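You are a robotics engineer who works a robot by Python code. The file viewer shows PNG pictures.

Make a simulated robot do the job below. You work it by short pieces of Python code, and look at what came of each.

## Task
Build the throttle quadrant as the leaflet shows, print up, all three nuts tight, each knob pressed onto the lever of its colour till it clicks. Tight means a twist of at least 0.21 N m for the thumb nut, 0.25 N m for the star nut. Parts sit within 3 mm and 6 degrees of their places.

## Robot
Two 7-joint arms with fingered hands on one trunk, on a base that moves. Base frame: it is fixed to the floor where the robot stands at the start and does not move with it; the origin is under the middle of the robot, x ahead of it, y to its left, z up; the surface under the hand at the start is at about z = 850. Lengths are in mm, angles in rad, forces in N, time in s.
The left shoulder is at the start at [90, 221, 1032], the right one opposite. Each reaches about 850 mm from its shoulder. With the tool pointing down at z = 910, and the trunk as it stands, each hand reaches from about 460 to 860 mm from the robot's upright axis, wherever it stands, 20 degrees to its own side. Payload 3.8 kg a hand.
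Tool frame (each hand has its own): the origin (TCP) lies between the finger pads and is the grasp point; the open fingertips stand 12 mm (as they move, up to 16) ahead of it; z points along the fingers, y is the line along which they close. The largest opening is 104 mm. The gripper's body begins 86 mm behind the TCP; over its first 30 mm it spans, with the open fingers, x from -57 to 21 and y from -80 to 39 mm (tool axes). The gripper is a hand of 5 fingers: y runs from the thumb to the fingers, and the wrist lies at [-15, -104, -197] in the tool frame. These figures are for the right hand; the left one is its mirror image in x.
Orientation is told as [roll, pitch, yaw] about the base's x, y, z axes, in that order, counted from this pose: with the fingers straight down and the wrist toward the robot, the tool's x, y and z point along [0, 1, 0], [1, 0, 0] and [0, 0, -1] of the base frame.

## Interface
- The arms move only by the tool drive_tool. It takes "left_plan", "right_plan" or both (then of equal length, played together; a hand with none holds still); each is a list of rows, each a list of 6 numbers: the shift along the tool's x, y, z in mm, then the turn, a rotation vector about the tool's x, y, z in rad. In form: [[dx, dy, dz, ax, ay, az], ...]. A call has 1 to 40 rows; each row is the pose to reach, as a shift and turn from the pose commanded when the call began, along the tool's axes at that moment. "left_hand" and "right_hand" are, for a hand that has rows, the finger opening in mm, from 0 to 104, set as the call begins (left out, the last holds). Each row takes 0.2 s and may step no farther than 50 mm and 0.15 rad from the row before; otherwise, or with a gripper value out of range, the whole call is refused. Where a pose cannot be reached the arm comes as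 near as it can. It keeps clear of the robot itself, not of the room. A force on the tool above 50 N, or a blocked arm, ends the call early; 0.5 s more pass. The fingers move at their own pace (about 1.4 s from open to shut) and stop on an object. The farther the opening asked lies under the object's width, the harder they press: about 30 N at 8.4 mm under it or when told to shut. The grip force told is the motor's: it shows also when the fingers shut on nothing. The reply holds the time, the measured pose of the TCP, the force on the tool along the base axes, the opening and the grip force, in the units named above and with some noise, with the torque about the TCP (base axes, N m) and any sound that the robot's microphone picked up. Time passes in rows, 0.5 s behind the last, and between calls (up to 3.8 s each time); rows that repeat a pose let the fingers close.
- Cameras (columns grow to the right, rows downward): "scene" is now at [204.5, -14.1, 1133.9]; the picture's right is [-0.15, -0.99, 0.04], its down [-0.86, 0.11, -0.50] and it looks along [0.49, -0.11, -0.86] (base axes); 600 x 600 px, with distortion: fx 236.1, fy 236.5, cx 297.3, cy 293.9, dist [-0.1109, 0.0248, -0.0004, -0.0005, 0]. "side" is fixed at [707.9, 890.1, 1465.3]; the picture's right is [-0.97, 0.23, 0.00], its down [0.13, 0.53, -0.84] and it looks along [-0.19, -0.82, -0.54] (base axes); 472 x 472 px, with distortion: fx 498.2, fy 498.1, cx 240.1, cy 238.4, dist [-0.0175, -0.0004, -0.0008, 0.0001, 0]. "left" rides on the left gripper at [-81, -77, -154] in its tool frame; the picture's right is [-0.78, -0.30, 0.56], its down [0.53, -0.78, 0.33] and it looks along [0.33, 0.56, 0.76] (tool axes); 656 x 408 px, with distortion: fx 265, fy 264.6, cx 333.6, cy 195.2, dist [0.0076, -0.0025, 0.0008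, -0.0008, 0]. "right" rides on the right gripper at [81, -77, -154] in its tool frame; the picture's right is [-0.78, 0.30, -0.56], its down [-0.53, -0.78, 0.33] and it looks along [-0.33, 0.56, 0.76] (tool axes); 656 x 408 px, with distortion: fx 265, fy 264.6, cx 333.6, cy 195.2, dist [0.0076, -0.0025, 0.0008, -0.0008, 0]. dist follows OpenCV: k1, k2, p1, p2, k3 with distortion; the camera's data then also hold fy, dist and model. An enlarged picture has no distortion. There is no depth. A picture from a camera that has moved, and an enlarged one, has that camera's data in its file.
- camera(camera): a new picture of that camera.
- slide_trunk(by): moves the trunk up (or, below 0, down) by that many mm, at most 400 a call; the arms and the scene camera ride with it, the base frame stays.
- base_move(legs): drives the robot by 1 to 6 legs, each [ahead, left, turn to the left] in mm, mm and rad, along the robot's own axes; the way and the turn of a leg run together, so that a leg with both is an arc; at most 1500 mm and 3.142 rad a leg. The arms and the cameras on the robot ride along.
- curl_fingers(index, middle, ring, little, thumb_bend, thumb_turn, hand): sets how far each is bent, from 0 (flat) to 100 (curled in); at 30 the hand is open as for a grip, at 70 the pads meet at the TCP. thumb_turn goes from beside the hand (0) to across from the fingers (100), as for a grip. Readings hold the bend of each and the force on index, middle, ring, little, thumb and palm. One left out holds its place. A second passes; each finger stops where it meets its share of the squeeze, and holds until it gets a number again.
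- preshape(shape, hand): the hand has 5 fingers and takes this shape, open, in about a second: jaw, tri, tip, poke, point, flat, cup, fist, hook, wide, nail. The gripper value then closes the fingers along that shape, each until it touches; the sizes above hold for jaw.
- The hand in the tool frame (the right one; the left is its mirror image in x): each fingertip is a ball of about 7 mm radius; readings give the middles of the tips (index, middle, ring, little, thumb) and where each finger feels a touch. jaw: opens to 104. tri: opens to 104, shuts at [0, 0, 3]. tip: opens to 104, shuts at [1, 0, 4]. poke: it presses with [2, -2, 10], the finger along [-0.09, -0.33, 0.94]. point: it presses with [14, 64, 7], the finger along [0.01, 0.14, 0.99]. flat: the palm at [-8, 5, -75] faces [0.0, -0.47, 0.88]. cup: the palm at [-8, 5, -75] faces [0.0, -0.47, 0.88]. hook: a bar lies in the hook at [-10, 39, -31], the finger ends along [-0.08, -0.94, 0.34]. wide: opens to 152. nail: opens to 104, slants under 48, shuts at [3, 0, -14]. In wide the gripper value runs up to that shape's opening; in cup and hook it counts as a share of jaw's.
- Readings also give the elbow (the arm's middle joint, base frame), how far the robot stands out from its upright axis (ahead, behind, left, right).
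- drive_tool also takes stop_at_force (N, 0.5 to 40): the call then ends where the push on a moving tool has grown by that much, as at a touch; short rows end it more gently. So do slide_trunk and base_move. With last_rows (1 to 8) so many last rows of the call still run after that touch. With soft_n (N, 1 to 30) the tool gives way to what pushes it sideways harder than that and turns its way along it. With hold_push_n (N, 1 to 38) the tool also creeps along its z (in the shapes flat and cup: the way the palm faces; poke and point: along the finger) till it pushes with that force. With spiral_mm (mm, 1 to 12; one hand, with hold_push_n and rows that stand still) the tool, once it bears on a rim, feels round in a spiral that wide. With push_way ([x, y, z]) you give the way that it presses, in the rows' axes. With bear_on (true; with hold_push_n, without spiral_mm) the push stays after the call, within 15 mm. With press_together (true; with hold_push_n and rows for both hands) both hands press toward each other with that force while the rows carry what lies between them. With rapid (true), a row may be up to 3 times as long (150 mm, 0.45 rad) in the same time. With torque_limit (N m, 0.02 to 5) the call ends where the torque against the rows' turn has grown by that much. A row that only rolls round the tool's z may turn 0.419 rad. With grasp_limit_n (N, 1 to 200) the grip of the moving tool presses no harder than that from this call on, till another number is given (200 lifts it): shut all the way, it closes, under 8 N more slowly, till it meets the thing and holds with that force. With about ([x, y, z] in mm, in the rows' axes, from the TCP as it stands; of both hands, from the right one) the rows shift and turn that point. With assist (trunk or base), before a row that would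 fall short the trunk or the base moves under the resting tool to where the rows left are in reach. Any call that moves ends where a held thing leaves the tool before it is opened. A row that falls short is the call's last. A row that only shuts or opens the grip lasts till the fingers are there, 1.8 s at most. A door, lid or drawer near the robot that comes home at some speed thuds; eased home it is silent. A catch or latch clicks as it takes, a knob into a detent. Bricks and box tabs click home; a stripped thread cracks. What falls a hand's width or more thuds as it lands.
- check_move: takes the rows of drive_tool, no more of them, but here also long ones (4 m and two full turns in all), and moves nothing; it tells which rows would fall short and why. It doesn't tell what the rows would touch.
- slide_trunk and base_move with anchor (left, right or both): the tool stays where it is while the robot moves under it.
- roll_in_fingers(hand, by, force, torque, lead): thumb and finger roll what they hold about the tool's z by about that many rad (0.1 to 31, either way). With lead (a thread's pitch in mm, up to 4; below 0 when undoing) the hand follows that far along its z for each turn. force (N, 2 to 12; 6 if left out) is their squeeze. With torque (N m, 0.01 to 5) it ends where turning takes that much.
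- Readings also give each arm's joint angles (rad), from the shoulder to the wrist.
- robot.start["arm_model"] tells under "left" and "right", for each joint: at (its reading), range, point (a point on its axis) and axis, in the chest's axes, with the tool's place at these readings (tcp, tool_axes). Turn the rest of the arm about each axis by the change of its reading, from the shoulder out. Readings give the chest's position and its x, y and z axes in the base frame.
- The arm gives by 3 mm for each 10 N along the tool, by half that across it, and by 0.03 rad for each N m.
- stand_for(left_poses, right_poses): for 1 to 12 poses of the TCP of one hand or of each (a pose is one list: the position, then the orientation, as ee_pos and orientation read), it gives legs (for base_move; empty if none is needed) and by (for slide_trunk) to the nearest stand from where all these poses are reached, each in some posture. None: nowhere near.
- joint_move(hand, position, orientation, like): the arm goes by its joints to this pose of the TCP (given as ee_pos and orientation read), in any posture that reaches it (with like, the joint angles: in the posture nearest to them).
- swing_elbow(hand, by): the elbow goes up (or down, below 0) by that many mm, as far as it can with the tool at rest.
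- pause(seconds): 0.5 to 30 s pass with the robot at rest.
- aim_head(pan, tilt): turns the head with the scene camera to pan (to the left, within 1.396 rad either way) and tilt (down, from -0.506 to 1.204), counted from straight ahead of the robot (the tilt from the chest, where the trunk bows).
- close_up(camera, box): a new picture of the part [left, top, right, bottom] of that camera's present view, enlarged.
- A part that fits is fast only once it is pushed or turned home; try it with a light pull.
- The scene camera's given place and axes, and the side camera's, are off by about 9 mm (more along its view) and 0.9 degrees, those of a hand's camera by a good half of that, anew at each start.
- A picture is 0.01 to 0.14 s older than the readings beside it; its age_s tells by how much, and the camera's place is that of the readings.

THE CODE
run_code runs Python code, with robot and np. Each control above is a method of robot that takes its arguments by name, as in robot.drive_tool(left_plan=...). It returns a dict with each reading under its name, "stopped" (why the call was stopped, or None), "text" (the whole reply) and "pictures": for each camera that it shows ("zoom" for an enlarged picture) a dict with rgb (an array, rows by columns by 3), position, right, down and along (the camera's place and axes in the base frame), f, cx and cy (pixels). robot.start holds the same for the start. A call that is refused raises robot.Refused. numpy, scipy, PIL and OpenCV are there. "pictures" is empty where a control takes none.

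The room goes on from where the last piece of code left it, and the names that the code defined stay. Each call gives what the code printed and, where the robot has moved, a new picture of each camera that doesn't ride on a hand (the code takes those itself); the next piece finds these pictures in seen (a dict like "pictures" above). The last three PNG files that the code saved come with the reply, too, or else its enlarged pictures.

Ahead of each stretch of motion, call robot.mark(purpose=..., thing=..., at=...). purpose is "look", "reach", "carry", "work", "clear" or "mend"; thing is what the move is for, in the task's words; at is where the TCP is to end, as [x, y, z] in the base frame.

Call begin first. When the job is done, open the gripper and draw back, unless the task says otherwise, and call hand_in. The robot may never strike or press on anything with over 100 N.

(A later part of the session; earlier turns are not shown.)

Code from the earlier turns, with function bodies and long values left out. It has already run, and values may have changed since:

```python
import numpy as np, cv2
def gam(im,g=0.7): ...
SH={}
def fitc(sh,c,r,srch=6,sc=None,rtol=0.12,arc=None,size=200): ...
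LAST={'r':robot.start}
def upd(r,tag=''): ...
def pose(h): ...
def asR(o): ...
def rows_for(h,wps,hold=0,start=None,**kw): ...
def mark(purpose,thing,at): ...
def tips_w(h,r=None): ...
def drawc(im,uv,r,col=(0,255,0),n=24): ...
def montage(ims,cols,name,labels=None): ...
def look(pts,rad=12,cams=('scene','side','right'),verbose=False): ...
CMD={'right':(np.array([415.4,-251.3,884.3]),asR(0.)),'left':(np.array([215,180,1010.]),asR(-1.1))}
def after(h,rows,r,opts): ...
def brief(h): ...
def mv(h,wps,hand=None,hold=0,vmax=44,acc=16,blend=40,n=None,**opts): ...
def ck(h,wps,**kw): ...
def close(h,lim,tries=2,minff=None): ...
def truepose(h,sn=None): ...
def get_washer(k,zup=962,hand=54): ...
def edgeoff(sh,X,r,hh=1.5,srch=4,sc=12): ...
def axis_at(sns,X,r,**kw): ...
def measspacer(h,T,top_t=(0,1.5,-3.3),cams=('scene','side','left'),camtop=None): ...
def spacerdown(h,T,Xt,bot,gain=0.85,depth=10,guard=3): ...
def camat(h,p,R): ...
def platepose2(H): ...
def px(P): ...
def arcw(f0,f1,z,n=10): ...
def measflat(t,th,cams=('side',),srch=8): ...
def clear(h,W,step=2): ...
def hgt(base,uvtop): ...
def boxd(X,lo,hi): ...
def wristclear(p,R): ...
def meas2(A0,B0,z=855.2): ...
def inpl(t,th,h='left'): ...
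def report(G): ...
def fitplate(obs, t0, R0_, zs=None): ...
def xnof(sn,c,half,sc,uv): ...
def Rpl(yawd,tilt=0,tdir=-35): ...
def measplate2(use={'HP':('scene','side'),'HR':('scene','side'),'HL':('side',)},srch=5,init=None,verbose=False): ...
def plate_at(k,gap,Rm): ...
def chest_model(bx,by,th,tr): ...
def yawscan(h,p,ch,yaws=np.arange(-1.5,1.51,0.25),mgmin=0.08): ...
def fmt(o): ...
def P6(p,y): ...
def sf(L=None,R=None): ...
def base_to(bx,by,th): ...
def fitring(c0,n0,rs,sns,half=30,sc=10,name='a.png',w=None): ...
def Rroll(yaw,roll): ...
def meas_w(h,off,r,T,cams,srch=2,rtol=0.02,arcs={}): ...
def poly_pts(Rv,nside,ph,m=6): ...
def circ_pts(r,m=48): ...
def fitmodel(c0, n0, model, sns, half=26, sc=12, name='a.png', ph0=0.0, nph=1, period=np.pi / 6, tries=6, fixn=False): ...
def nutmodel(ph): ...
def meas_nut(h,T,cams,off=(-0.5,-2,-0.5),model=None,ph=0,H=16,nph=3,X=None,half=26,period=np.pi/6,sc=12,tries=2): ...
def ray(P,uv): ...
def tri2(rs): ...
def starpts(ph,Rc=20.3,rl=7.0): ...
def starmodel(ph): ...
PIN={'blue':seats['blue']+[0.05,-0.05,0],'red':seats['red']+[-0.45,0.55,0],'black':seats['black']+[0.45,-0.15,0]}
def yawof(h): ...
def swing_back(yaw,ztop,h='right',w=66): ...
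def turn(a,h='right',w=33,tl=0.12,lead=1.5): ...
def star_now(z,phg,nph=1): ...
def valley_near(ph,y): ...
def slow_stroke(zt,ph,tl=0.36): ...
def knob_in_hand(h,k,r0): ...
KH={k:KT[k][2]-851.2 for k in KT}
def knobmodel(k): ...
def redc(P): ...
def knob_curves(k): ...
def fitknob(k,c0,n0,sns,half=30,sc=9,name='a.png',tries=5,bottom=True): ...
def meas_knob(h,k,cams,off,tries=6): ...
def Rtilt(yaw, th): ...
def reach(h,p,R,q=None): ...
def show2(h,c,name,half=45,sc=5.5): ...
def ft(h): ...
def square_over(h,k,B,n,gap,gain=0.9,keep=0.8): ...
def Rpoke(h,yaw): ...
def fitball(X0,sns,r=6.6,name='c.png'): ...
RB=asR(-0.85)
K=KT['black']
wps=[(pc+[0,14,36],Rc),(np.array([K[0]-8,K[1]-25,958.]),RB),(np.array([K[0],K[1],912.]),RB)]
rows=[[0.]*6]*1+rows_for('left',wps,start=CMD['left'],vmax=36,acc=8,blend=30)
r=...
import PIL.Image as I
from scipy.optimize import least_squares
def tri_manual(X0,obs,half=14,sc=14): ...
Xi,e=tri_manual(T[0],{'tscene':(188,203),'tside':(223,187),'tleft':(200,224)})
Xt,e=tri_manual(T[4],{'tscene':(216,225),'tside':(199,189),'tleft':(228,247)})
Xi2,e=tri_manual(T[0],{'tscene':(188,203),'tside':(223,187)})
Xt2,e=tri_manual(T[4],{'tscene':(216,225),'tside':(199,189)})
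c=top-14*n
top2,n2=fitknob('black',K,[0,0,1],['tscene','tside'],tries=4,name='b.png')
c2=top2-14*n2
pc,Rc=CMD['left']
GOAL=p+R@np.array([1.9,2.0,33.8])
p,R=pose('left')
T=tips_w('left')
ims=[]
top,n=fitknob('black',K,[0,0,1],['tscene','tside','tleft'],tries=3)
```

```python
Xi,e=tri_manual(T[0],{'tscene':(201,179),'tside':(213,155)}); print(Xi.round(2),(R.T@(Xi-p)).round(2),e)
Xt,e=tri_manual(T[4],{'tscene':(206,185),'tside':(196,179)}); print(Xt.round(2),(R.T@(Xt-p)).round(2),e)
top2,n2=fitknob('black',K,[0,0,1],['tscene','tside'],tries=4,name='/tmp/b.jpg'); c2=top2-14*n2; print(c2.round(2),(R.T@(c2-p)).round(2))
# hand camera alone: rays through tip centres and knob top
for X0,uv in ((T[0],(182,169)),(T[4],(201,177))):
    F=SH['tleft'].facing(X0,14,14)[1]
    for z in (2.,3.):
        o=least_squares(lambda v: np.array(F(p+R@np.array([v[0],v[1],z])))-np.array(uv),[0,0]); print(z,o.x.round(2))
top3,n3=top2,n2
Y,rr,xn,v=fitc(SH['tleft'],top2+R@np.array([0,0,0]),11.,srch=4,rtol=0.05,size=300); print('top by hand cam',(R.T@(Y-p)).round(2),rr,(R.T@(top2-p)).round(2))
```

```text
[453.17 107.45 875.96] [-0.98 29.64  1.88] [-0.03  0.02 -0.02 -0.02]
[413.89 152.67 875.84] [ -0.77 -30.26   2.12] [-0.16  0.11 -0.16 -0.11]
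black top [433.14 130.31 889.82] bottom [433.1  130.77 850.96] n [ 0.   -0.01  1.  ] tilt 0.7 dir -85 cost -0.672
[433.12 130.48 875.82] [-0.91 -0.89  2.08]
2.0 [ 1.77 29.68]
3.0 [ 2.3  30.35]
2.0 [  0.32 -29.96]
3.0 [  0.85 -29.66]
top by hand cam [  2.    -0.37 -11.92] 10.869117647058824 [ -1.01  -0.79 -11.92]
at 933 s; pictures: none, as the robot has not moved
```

```python
r=close('left',3)
ff=r['left_finger forces']
if ff[0]>1.5 and ff[4]>1.5 and r['left_opening' if 'left_opening' in r else [k for k in r if 'left' in k and ('open' in k or 'width' in k)][0]]>28:
    pc,Rc=CMD['left']; p,R=pose('left')
    dzb=p[2]-851.0
    G=PIN['black']-R@np.array([-0.9,-0.9,0])+[0,0,dzb+6]
    mark('carry','black knob',G-[0,0,14])
    mv('left',[(pc+[0,0,45],Rc),(np.array([429,50,978.]),Rc),(np.array([G[0],G[1]+14,978.]),Rc),(G,Rc)],vmax=46,acc=16,blend=30)
    print(LAST['r']['left_fingertips'],LAST['r'].get('left_touch'))
    top,n,B=meas_knob('left','black',('scene','side','left'),(-0.9,-0.9,-12))
```

```text
t 934.1 left [433.7, 131.1, 878.6] [0.0, 0.001, -0.852] F [-0.07, -0.21, 0.33] T [0.0, 0.0, 0.0] w 29.3 g 3.2 ff [3.3, 0.0, 0.0, 0.0, 3.5, 0.1] elbow [68.8, 330.3, 1097.0]
  off cmd [-2.1  0.4 -0.2] [ 0.04  0.04 -0.11]
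   tips [[-0.4, 22.2, 4.3], [8.9, -4.4, -50.0], [24.7, -6.9, -57.8], [36.3, -6.7, -64.5], [-1.0, -24.2, 2.7]] touch [[1.8, 16.8, 5.1], None, None, None, [0.5, -17.9, 3.5]]
t 936.8 left [423.9, -148.4, 949.8] [-0.002, 0.002, -0.852] F [-0.3, -0.6, -0.6] T [-0.03, -0.05, -0.04] w 30.4 g 3.6 ff [3.4, 0.0, 0.1, 0.0, 3.3, 0.0] elbow [123.3, 164.0, 1140.9]
  off cmd [-0.7 -1.5 -0.9] [ 0.01  0.16 -0.11]
[[-0.4, 22.2, 4.3], [9.6, -4.1, -52.6], [23.9, -5.9, -59.6], [35.8, -6.9, -65.5], [-1.0, -24.2, 2.7]] [[-0.1, 16.8, 4.5], None, None, None, [0.6, -18.9, 3.4]]
black top [ 423.63 -147.35  961.07] bottom [ 423.41 -147.23  922.2 ] n [ 0.01 -0.    1.  ] tilt 0.4 dir -30 cost -1.072
bottom off pin [ 0.07 -0.44  5.1 ] top off [ 0.29 -0.56 43.97] top in tool [  0.46  -0.99 -11.26]
at 937 s; pictures: scene, side, a.png
```

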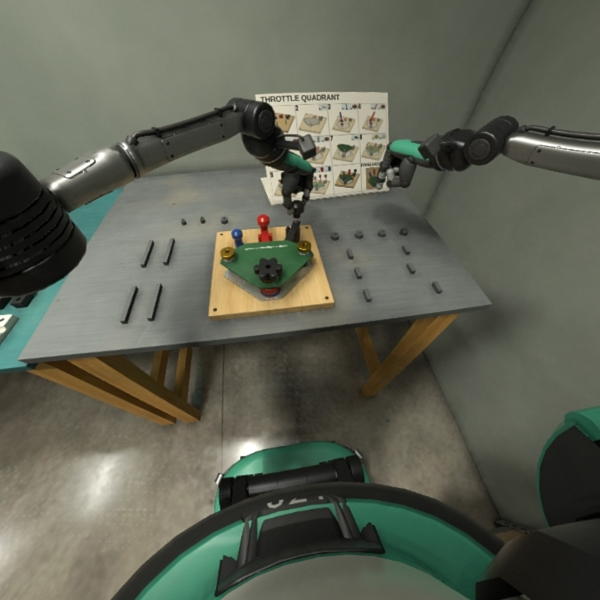

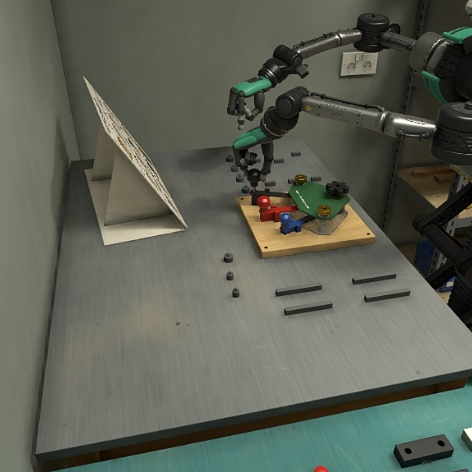

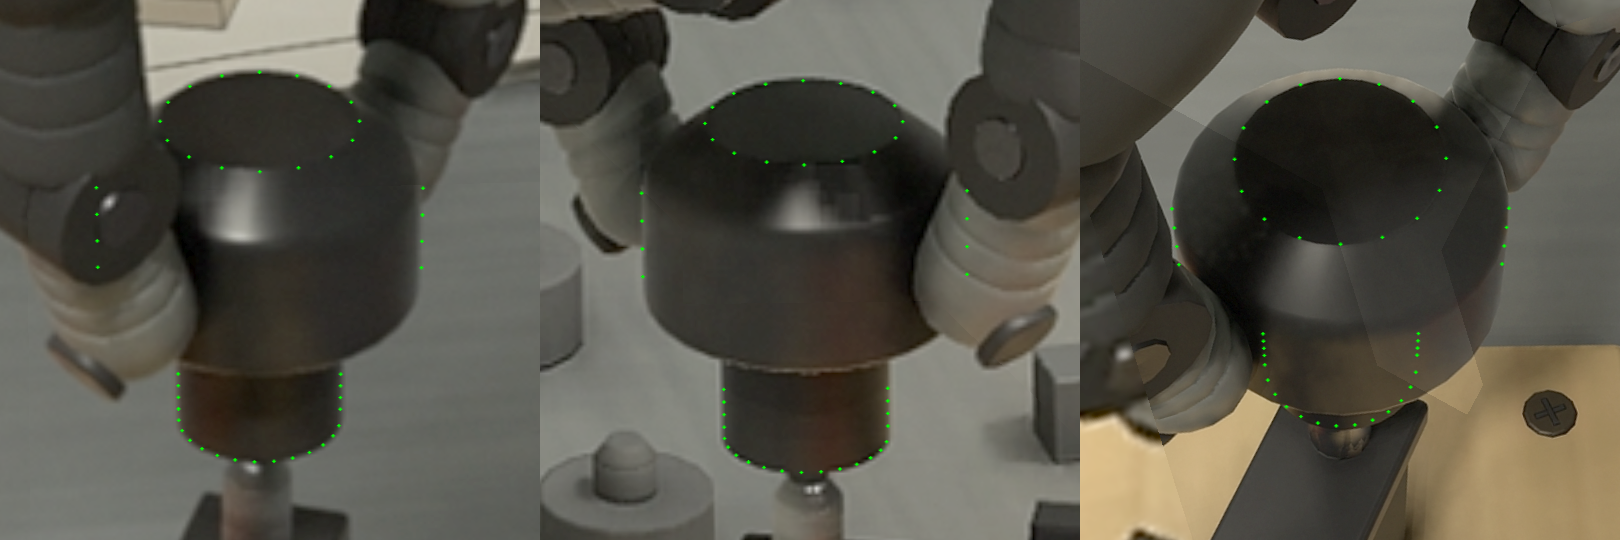

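```python
pc,Rc=CMD['left']
mv('left',[(pc+[-0.3,-0.2,-14.5],Rc)],vmax=3,acc=3,stop_at_force=2.5)
top,n,B=meas_knob('left','black',('scene','side','left'),(0.46,-0.99,-11.26))
```

```text
t 938.3 left [422.7, -148.3, 935.2] [0.0, 0.002, -0.852] F [0.3, -1.1, 0.4] T [0.01, 0.01, -0.01] w 30.6 g 2.9 ff [2.6, 0.0, 0.1, 0.0, 2.2, 0.1] elbow [123.4, 165.7, 1132.7]
  off cmd [-1.6 -1.2 -1. ] [ 0.09  0.08 -0.11]
black top [ 421.6  -148.18  945.72] bottom [ 423.12 -146.75  906.92] n [-0.04 -0.04  1.  ] tilt 3.1 dir -137 cost -0.947
bottom off pin [ -0.21   0.04 -10.18] top off [-1.74 -1.39 28.62] top in tool [ -0.75  -0.84 -10.52]
at 938 s; pictures: scene, side, a.png
```

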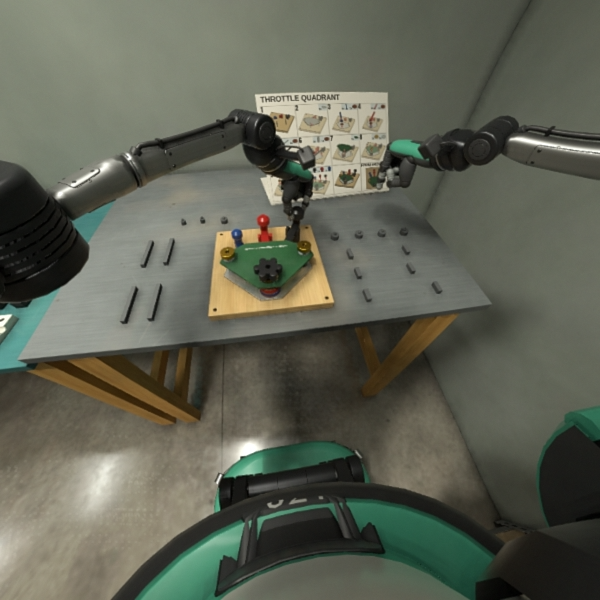

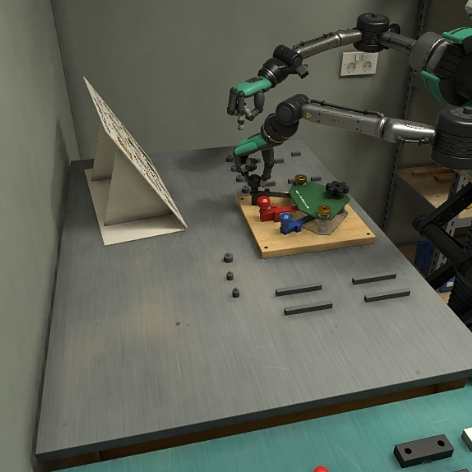

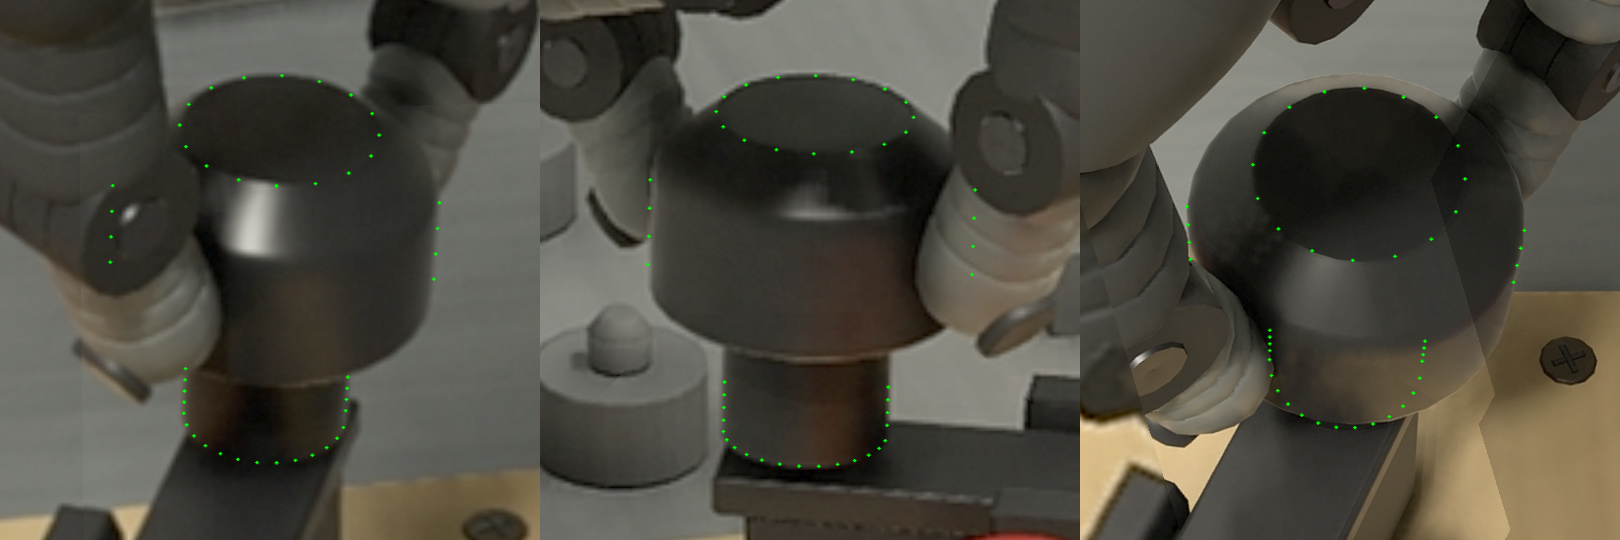

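```python
mark('clear','black knob',[390,230,1010])
pc,Rc=CMD['left']
wps=[(pc+[0,0,55],Rc),(np.array([410,40,1010.]),asR(-0.6)),(np.array([390,230,1010.]),asR(-0.4))]
rows=[[0.]*6]*2+rows_for('left',wps,start=CMD['left'],vmax=44,acc=10,blend=35)
r=upd(robot.drive_tool(left_plan=rows,left_hand=56.),'clear'); brief('left'); after('left',rows,r,{})
TR=tips_w('right'); pr,Rr=pose('right'); print((TR-TR[0]).round(1)); print(pr,CMD['right'][0],TR[0]-pr)
TOP={}
for k in ('black','blue'):
    X=PIN[k]+[0,0,KH[k]-10.2]
    look([X-[0,0,8],X-[0,0,30]],26,('scene','side'))
    t_,n_=fitknob(k,X,[0,0,1],['tscene','tside'],tries=5,name=k+'.png'); TOP[k]=t_; print((t_-KH[k]*n_-PIN[k]).round(2))
```

```text
t 943.2 left [389.0, 229.3, 1008.5] [-0.003, 0.004, -0.403] F [0.0, 0.5, 0.3] T [-0.03, 0.01, 0.04] w 55.5 g 0.0 ff [0.0, 0.0, 0.1, 0.1, 0.0, 0.0] elbow [-5.4, 399.2, 1155.2]
  off cmd [-1.  -0.7 -1.5] [-0.07  0.28 -0.17]
[[  0.    0.    0. ]
 [-14.1 -21.8  44.9]
 [-14.  -39.1  49.8]
 [-14.5 -52.6  54.3]
 [-16.6  -6.2  40.4]]
[ 411.3 -338.5  999. ] [ 410. -340. 1000.] [-0.03  3.73 -2.57]
black top [ 422.8  -147.41  945.12] bottom [ 422.74 -146.94  906.26] n [ 0.   -0.01  1.  ] tilt 0.7 dir -83 cost -0.645
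[ -0.59  -0.15 -10.84]
blue top [390.72  -2.25 919.9 ] bottom [390.99  -1.66 886.26] n [-0.01 -0.02  1.  ] tilt 1.1 dir -114 cost -0.528
[  0.09  -0.36 -10.84]
at 943 s; pictures: scene, side, black.png, blue.png
```

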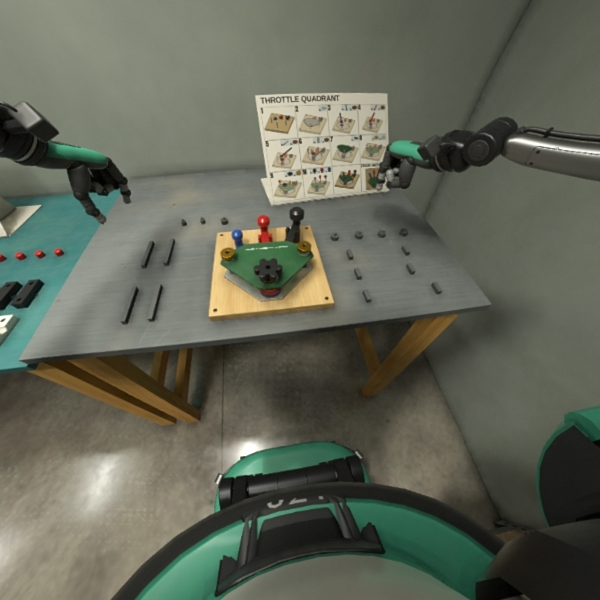

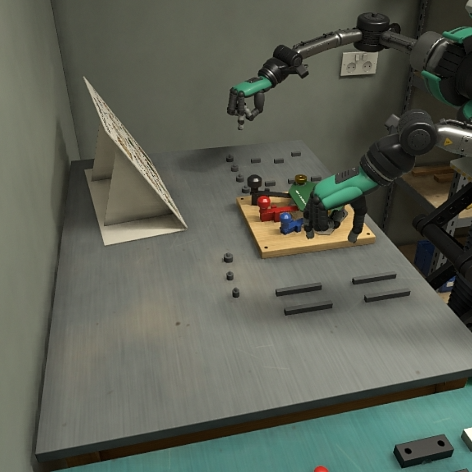

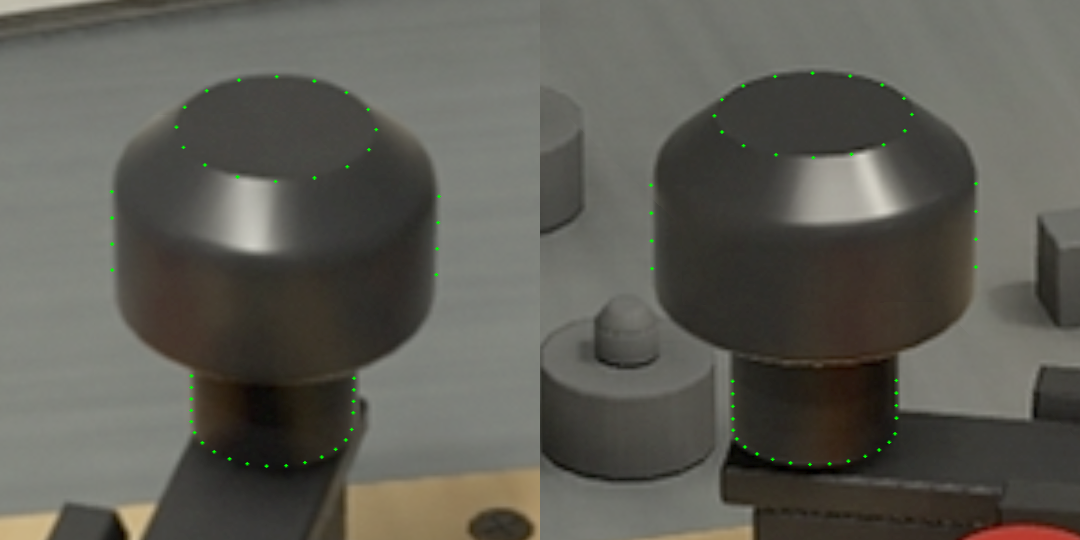

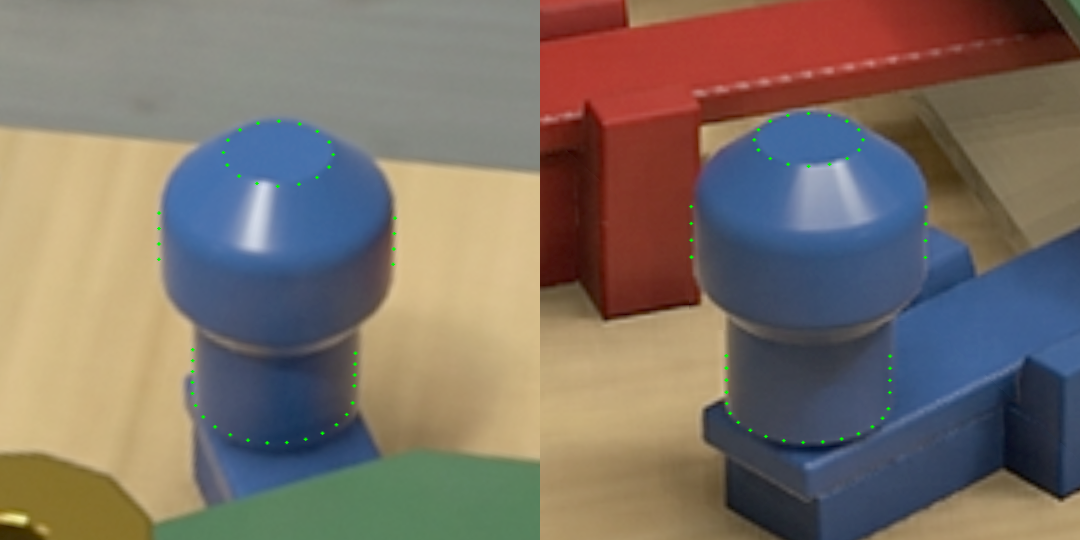

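```python
RP=CMD['right'][1]; OFFT=TR[0]-pr
G=np.array([423.0,-147.1,945.1+14])-OFFT
mark('reach','black knob',G)
mv('right',[(G+[0,-12,28],RP),(G,RP)],vmax=40,acc=12,blend=25)
T=tips_w('right'); print(T[0].round(1),(T[0]-TOP['black']).round(1))
look([TOP['black'],T[0]],22,('scene','side'))
ims=[]
for sn in ['tscene','tside']:
    im,topx,_=SH[sn].facing(T[0]-[0,0,6],24,11); im=gam(im).copy(); drawc(im,topx(T[0]),6.5*11); drawc(im,topx(TOP['black']),2); ims.append(im)
I.fromarray(np.hstack(ims)).save('c.png')
```

```text
t 945.4 right [424.5, -151.4, 960.3] [0.097, -0.339, 0.283] F [0.1, 0.4, 0.3] T [0.04, -0.03, 0.02] w 0.0 g 0.1 ff [0.0, 0.0, 0.0, 0.0, 0.0, 0.0] elbow [60.4, -466.0, 1176.9]
  off cmd [ 1.5 -0.6 -1.4] [-0.03  0.11 -0.06]
[ 424.5 -147.7  957.7] [ 1.7 -0.3 12.6]
at 945 s; pictures: scene, side, c.png
```

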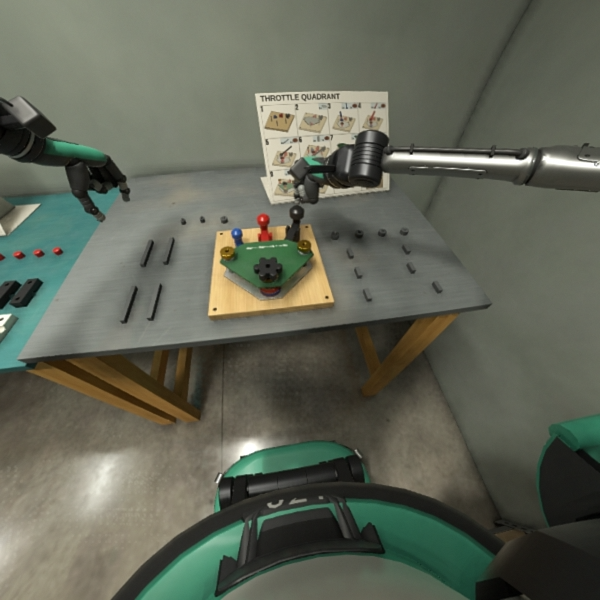

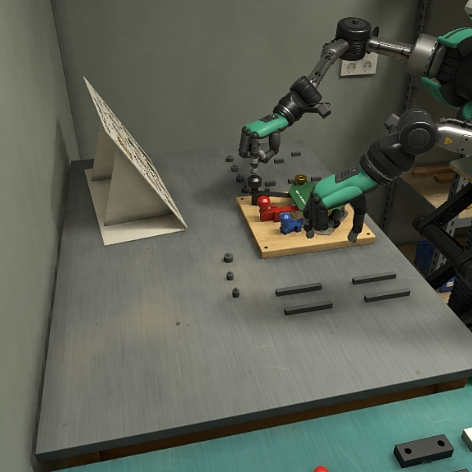

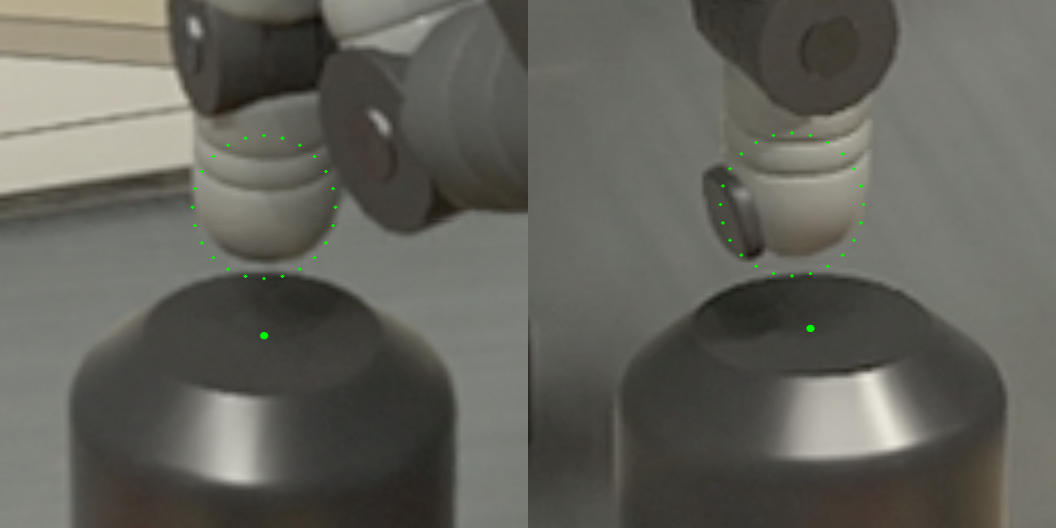

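```python
pc,Rc=CMD['right']
mark('work','black knob',pc-[0,0,14])
r=mv('right',[(pc+[-0.5,0,-19],Rc)],vmax=1.8,acc=3,stop_at_force=14)
print([l for l in r['text'].split('\n') if 'heard' in l or 'sound' in l])
X=PIN['black']+[0,0,KH['black']-11.9]
look([X-[0,0,8],X-[0,0,30]],26,('scene','side'))
t_,n_=fitknob('black',X,[0,0,1],['tscene','tside'],tries=5); print((t_-KH['black']*n_-PIN['black']).round(2))
```

```text
t 948.1 right [423.7, -149.2, 950.5] [0.097, -0.354, 0.283] F [-0.3, -2.1, 11.9] T [0.06, -0.08, 0.03] w 0.0 g 0.1 ff [11.9, 0.1, 0.0, 0.0, 0.1, 0.1] elbow [59.7, -468.3, 1171.2]
  > heard: snap
  (cmd reset; off [1.2 1.6 7.8] )
['heard: snap']
black top [ 423.35 -147.36  943.69] bottom [ 423.17 -146.86  904.83] n [ 0.01 -0.01  1.  ] tilt 0.8 dir -70 cost -0.574
[ -0.16  -0.07 -12.27]
at 953 s; pictures: scene, side, a.png
```

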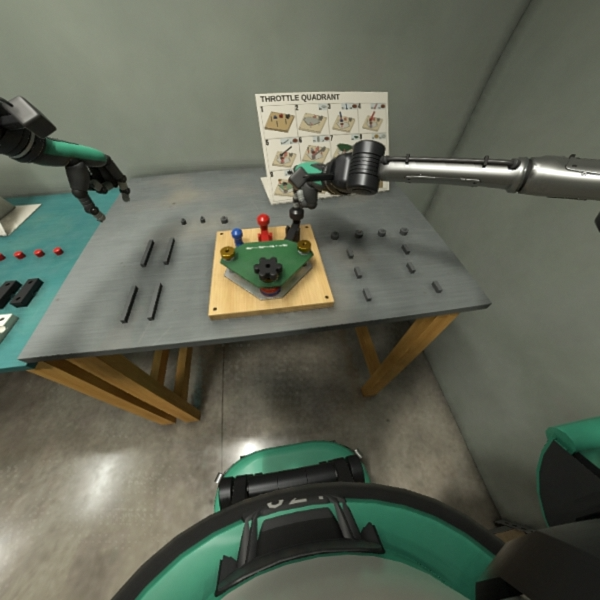

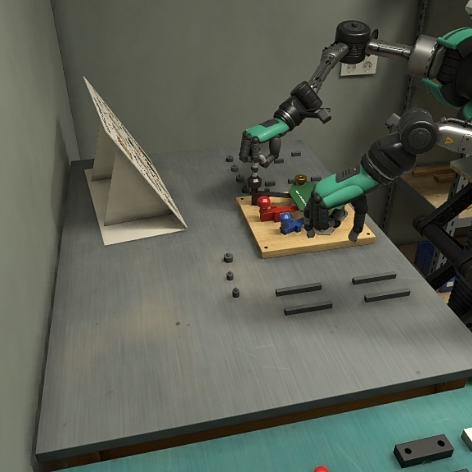

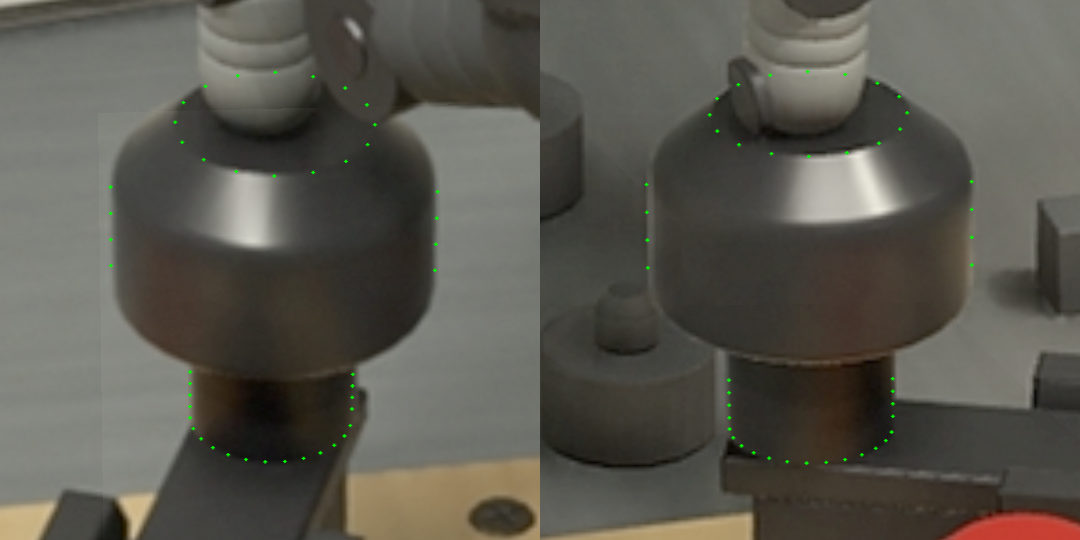

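```python
pc,Rc=CMD['right']
G=np.array([390.7,-1.9,919.9+14])-OFFT
wps=[(pc+[0,0,26],RP),(np.array([G[0]+6,G[1]-22,970.]),RP),(G,RP)]
c=ck('right',wps,vmax=36,acc=12,blend=22)
if 'every row' in c['text']:
    mark('reach','blue knob',G)
    mv('right',wps,vmax=36,acc=12,blend=22)
    T=tips_w('right'); print(T[0].round(1),(T[0]-TOP['blue']).round(1))
    look([TOP['blue'],T[0]],22,('scene','side'))
    ims=[]
    for sn in ['tscene','tside']:
        im,topx,_=SH[sn].facing(T[0]-[0,0,6],24,11); im=gam(im).copy(); drawc(im,topx(T[0]),6.5*11); drawc(im,topx(TOP['blue']),2); ims.append(im)
    I.fromarray(np.hstack(ims)).save('c.png')
```

```text
9 rows: every row is in reach
t 960.0 right [391.4, -6.4, 928.3] [0.097, -0.331, 0.284] F [0.2, -0.2, 0.6] T [0.01, -0.02, -0.02] w 0.0 g 0.0 ff [0.6, 0.0, 0.1, 0.0, 0.1, 0.2] elbow [110.8, -374.1, 1160.0]
  (cmd reset; off [ 0.7 -0.8 -8.2] )
[389.6  -4.  926. ] [-1.2 -1.8  6.1]
at 960 s; pictures: scene, side, c.png
```

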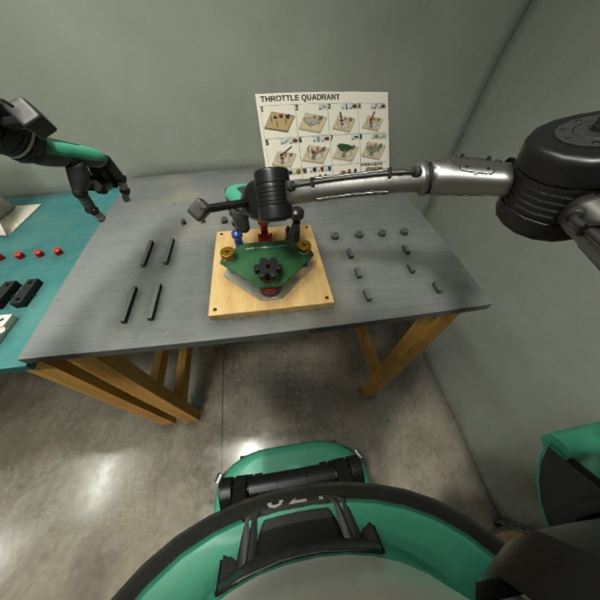

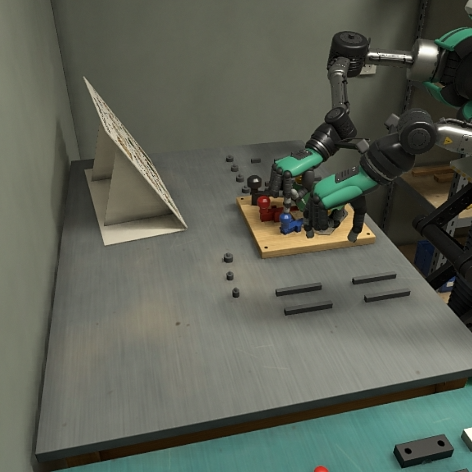

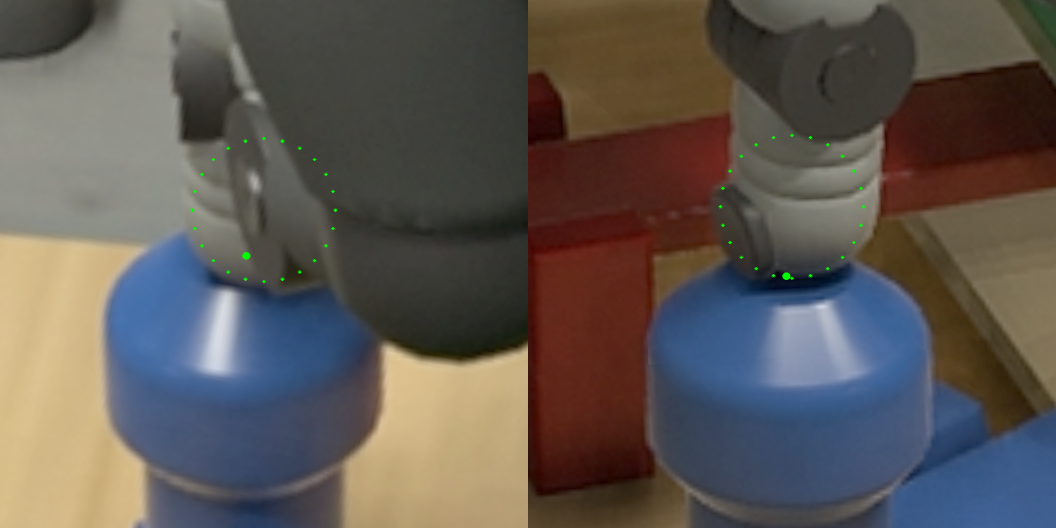

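```python
pc,Rc=CMD['right']
mark('work','blue knob',pc-[0,0,4])
rows=rows_for('right',[(pc+[0.8,0.6,-10.5],Rc)],start=CMD['right'],vmax=1.8,acc=3)
r=upd(robot.drive_tool(right_plan=rows,stop_at_force=14),'press blue'); brief('right'); print(r.get('stopped'))
print([l for l in r['text'].split('\n') if 'heard' in l or 'sound' in l])
pm,Rm=pose('right'); print('measured - planned',(pm-(pc+[0.8,0.6,-10.5])).round(1))
if r.get('stopped'): CMD['right']=(pm,Rm)
else: CMD['right']=(pc+[0.8,0.6,-10.5],Rc)
```

```text
t 961.9 right [390.5, -4.9, 925.2] [0.099, -0.34, 0.283] F [-2.1, -1.5, 12.6] T [0.03, -0.07, -0.01] w 0.0 g 0.0 ff [12.8, 0.0, 0.0, 0.1, 0.0, 0.1] elbow [111.5, -374.9, 1158.9]
  > heard: snap
None
['heard: snap']
measured - planned [-1.7  0.9  7.4]
at 962 s; pictures: scene, side
```

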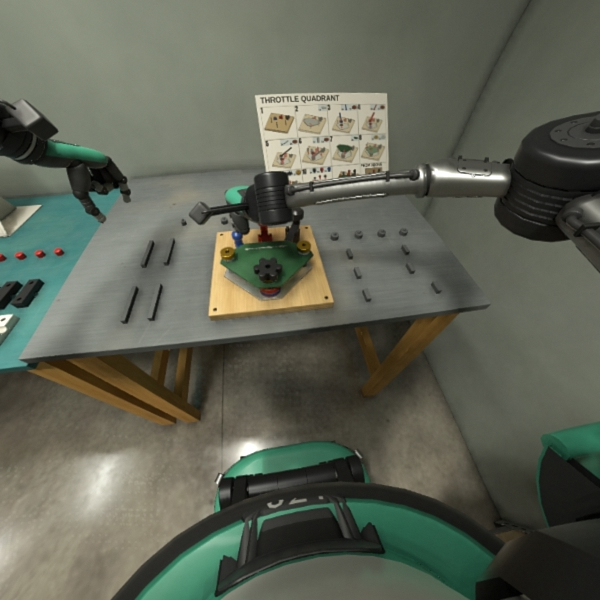

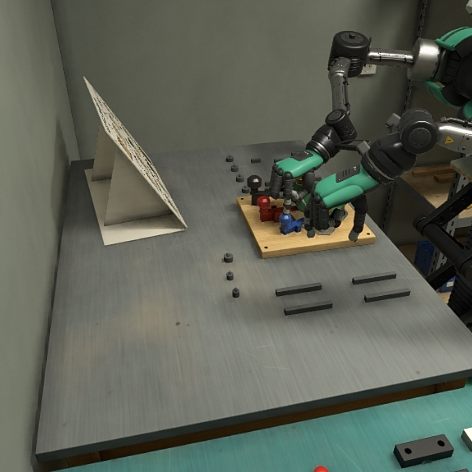

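```python
pc,Rc=CMD['right']
mark('clear','blue knob',[390,-360,1020])
mv('right',[(pc+[0,0,75],Rc),(np.array([395,-150,1010.]),Rc),(np.array([390,-360,1020.]),Rc)],vmax=44,acc=12,blend=35)
for k in ('black','red','blue'):
    X=PIN[k]+[0,0,KH[k]-11.9]
    look([X-[0,0,8],X-[0,0,30]],26,('scene','side'))
    t_,n_=fitknob(k,X,[0,0,1],['tscene','tside'],tries=5,name=k+'.png'); TOP[k]=t_; print((t_-KH[k]*n_-PIN[k]).round(2))
```

```text
t 965.1 right [389.6, -360.4, 1021.0] [0.098, -0.332, 0.282] F [0.8, -0.2, 0.4] T [0.0, 0.02, 0.01] w 0.0 g 0.1 ff [0.0, 0.1, 0.0, 0.1, 0.0, 0.0] elbow [-62.5, -559.4, 1161.3]
  off cmd [-0.4 -0.4  1. ] [ 0.07 -0.04 -0.1 ]
black top [ 423.14 -147.33  944.18] bottom [ 423.13 -146.8   905.32] n [ 0.   -0.01  1.  ] tilt 0.8 dir -89 cost -0.626
[ -0.21  -0.01 -11.78]
red top [421.98 -66.38 931.32] bottom [421.64 -66.19 895.67] n [ 0.01 -0.01  1.  ] tilt 0.6 dir -30 cost -0.600
[ -0.24   0.18 -11.43]
blue top [390.57  -2.37 918.91] bottom [390.1   -1.8  885.28] n [ 0.01 -0.02  1.  ] tilt 1.3 dir -50 cost -0.521
[ -0.8   -0.5  -11.82]
at 965 s; pictures: scene, side, black.png, red.png, blue.png
```

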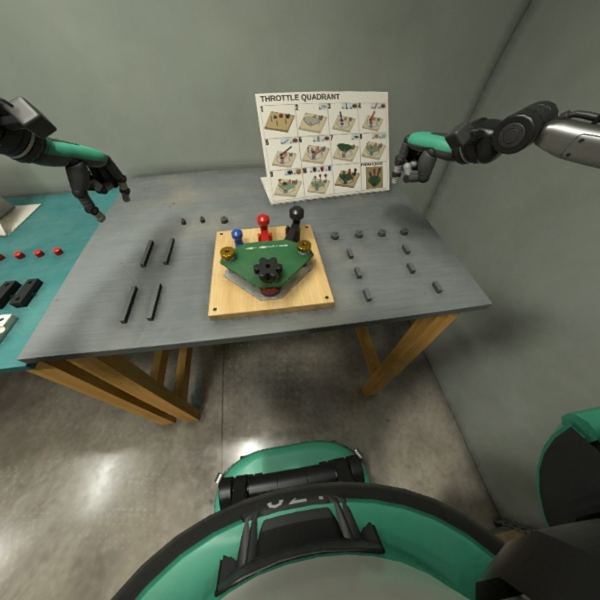

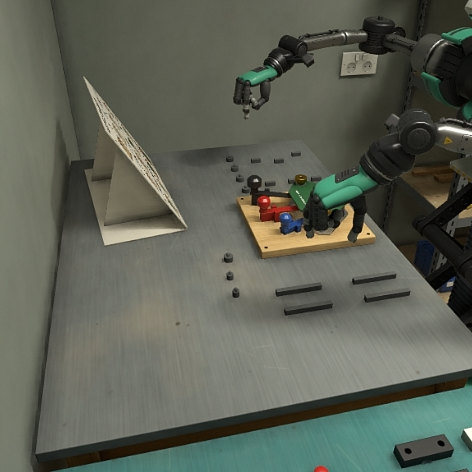

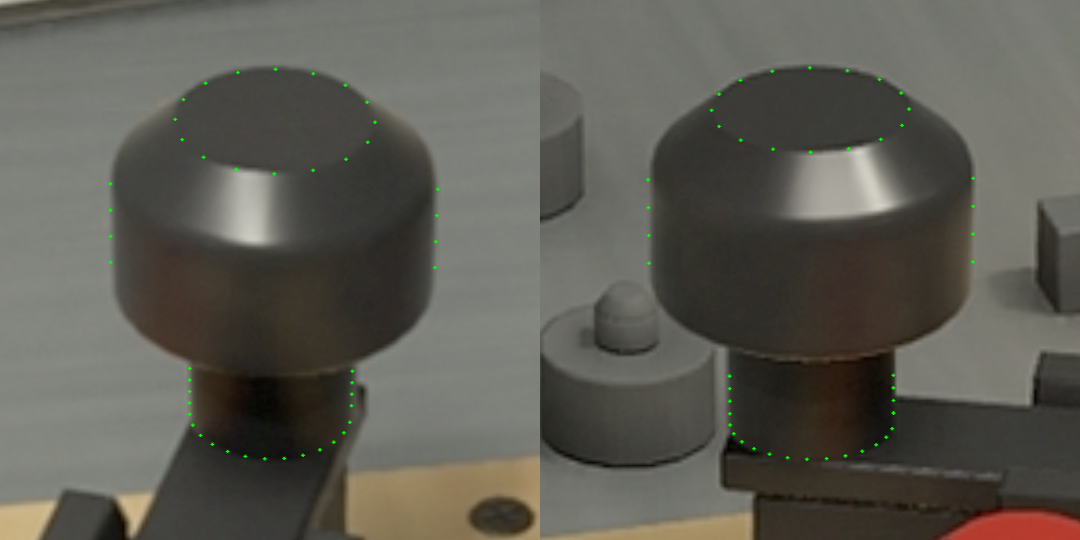

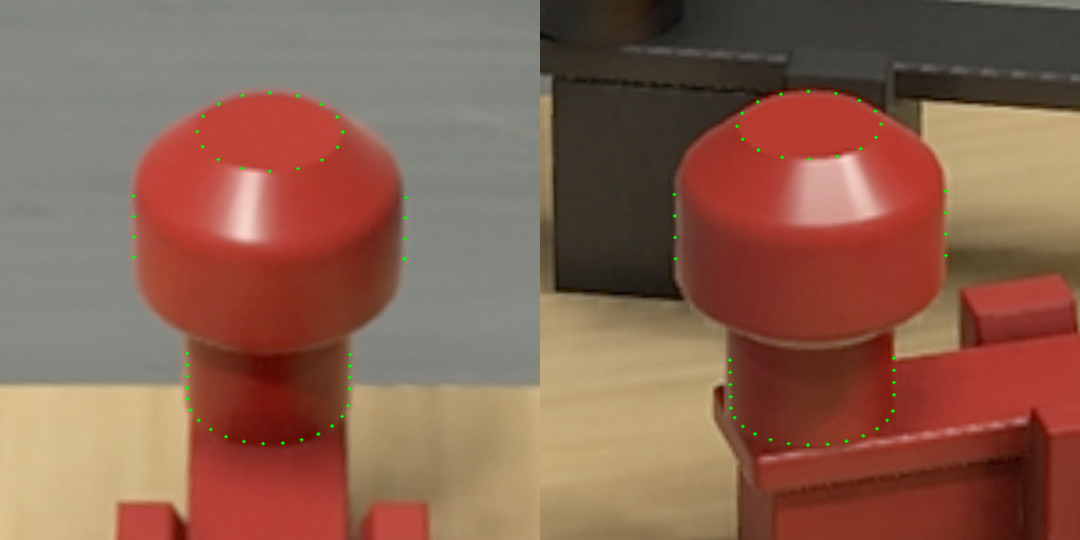

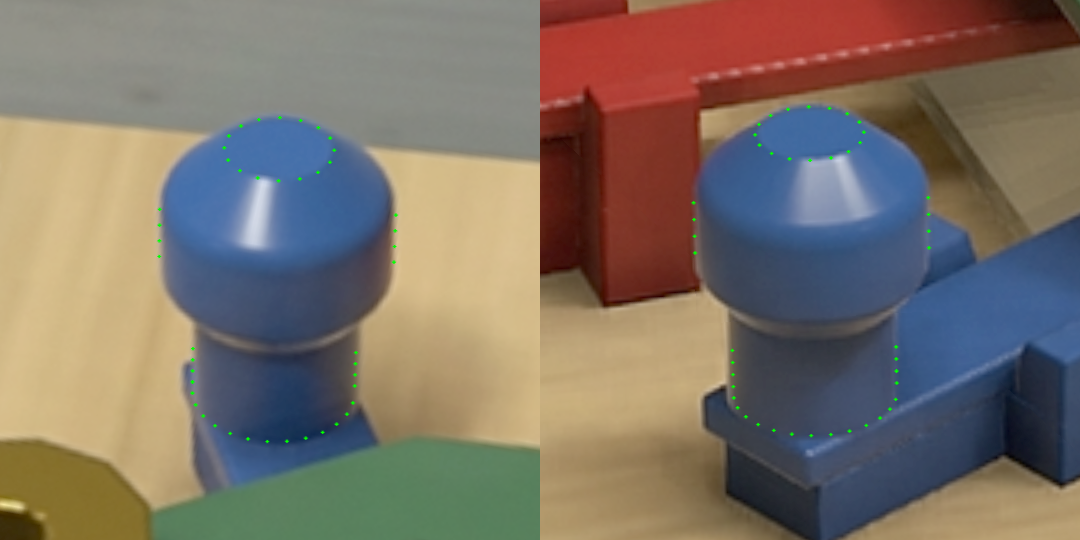

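```python
a=robot.close_up(camera='scene',box=[255,88,395,208])['pictures']['zoom']['rgb']
b=robot.close_up(camera='scene',box=[200,195,340,325])['pictures']['zoom']['rgb']
c=robot.close_up(camera='scene',box=[300,158,395,202])['pictures']['zoom']['rgb']
I.fromarray(a).resize((a.shape[1]*2,a.shape[0]*2),I.LANCZOS).save('a.png'); I.fromarray(b).resize((b.shape[1]*2,b.shape[0]*2),I.LANCZOS).save('b.png'); I.fromarray(c).resize((c.shape[1]*2,c.shape[0]*2),I.LANCZOS).save('c.png')
```

```text
at 965 s; pictures: a.png, b.png, c.png
```

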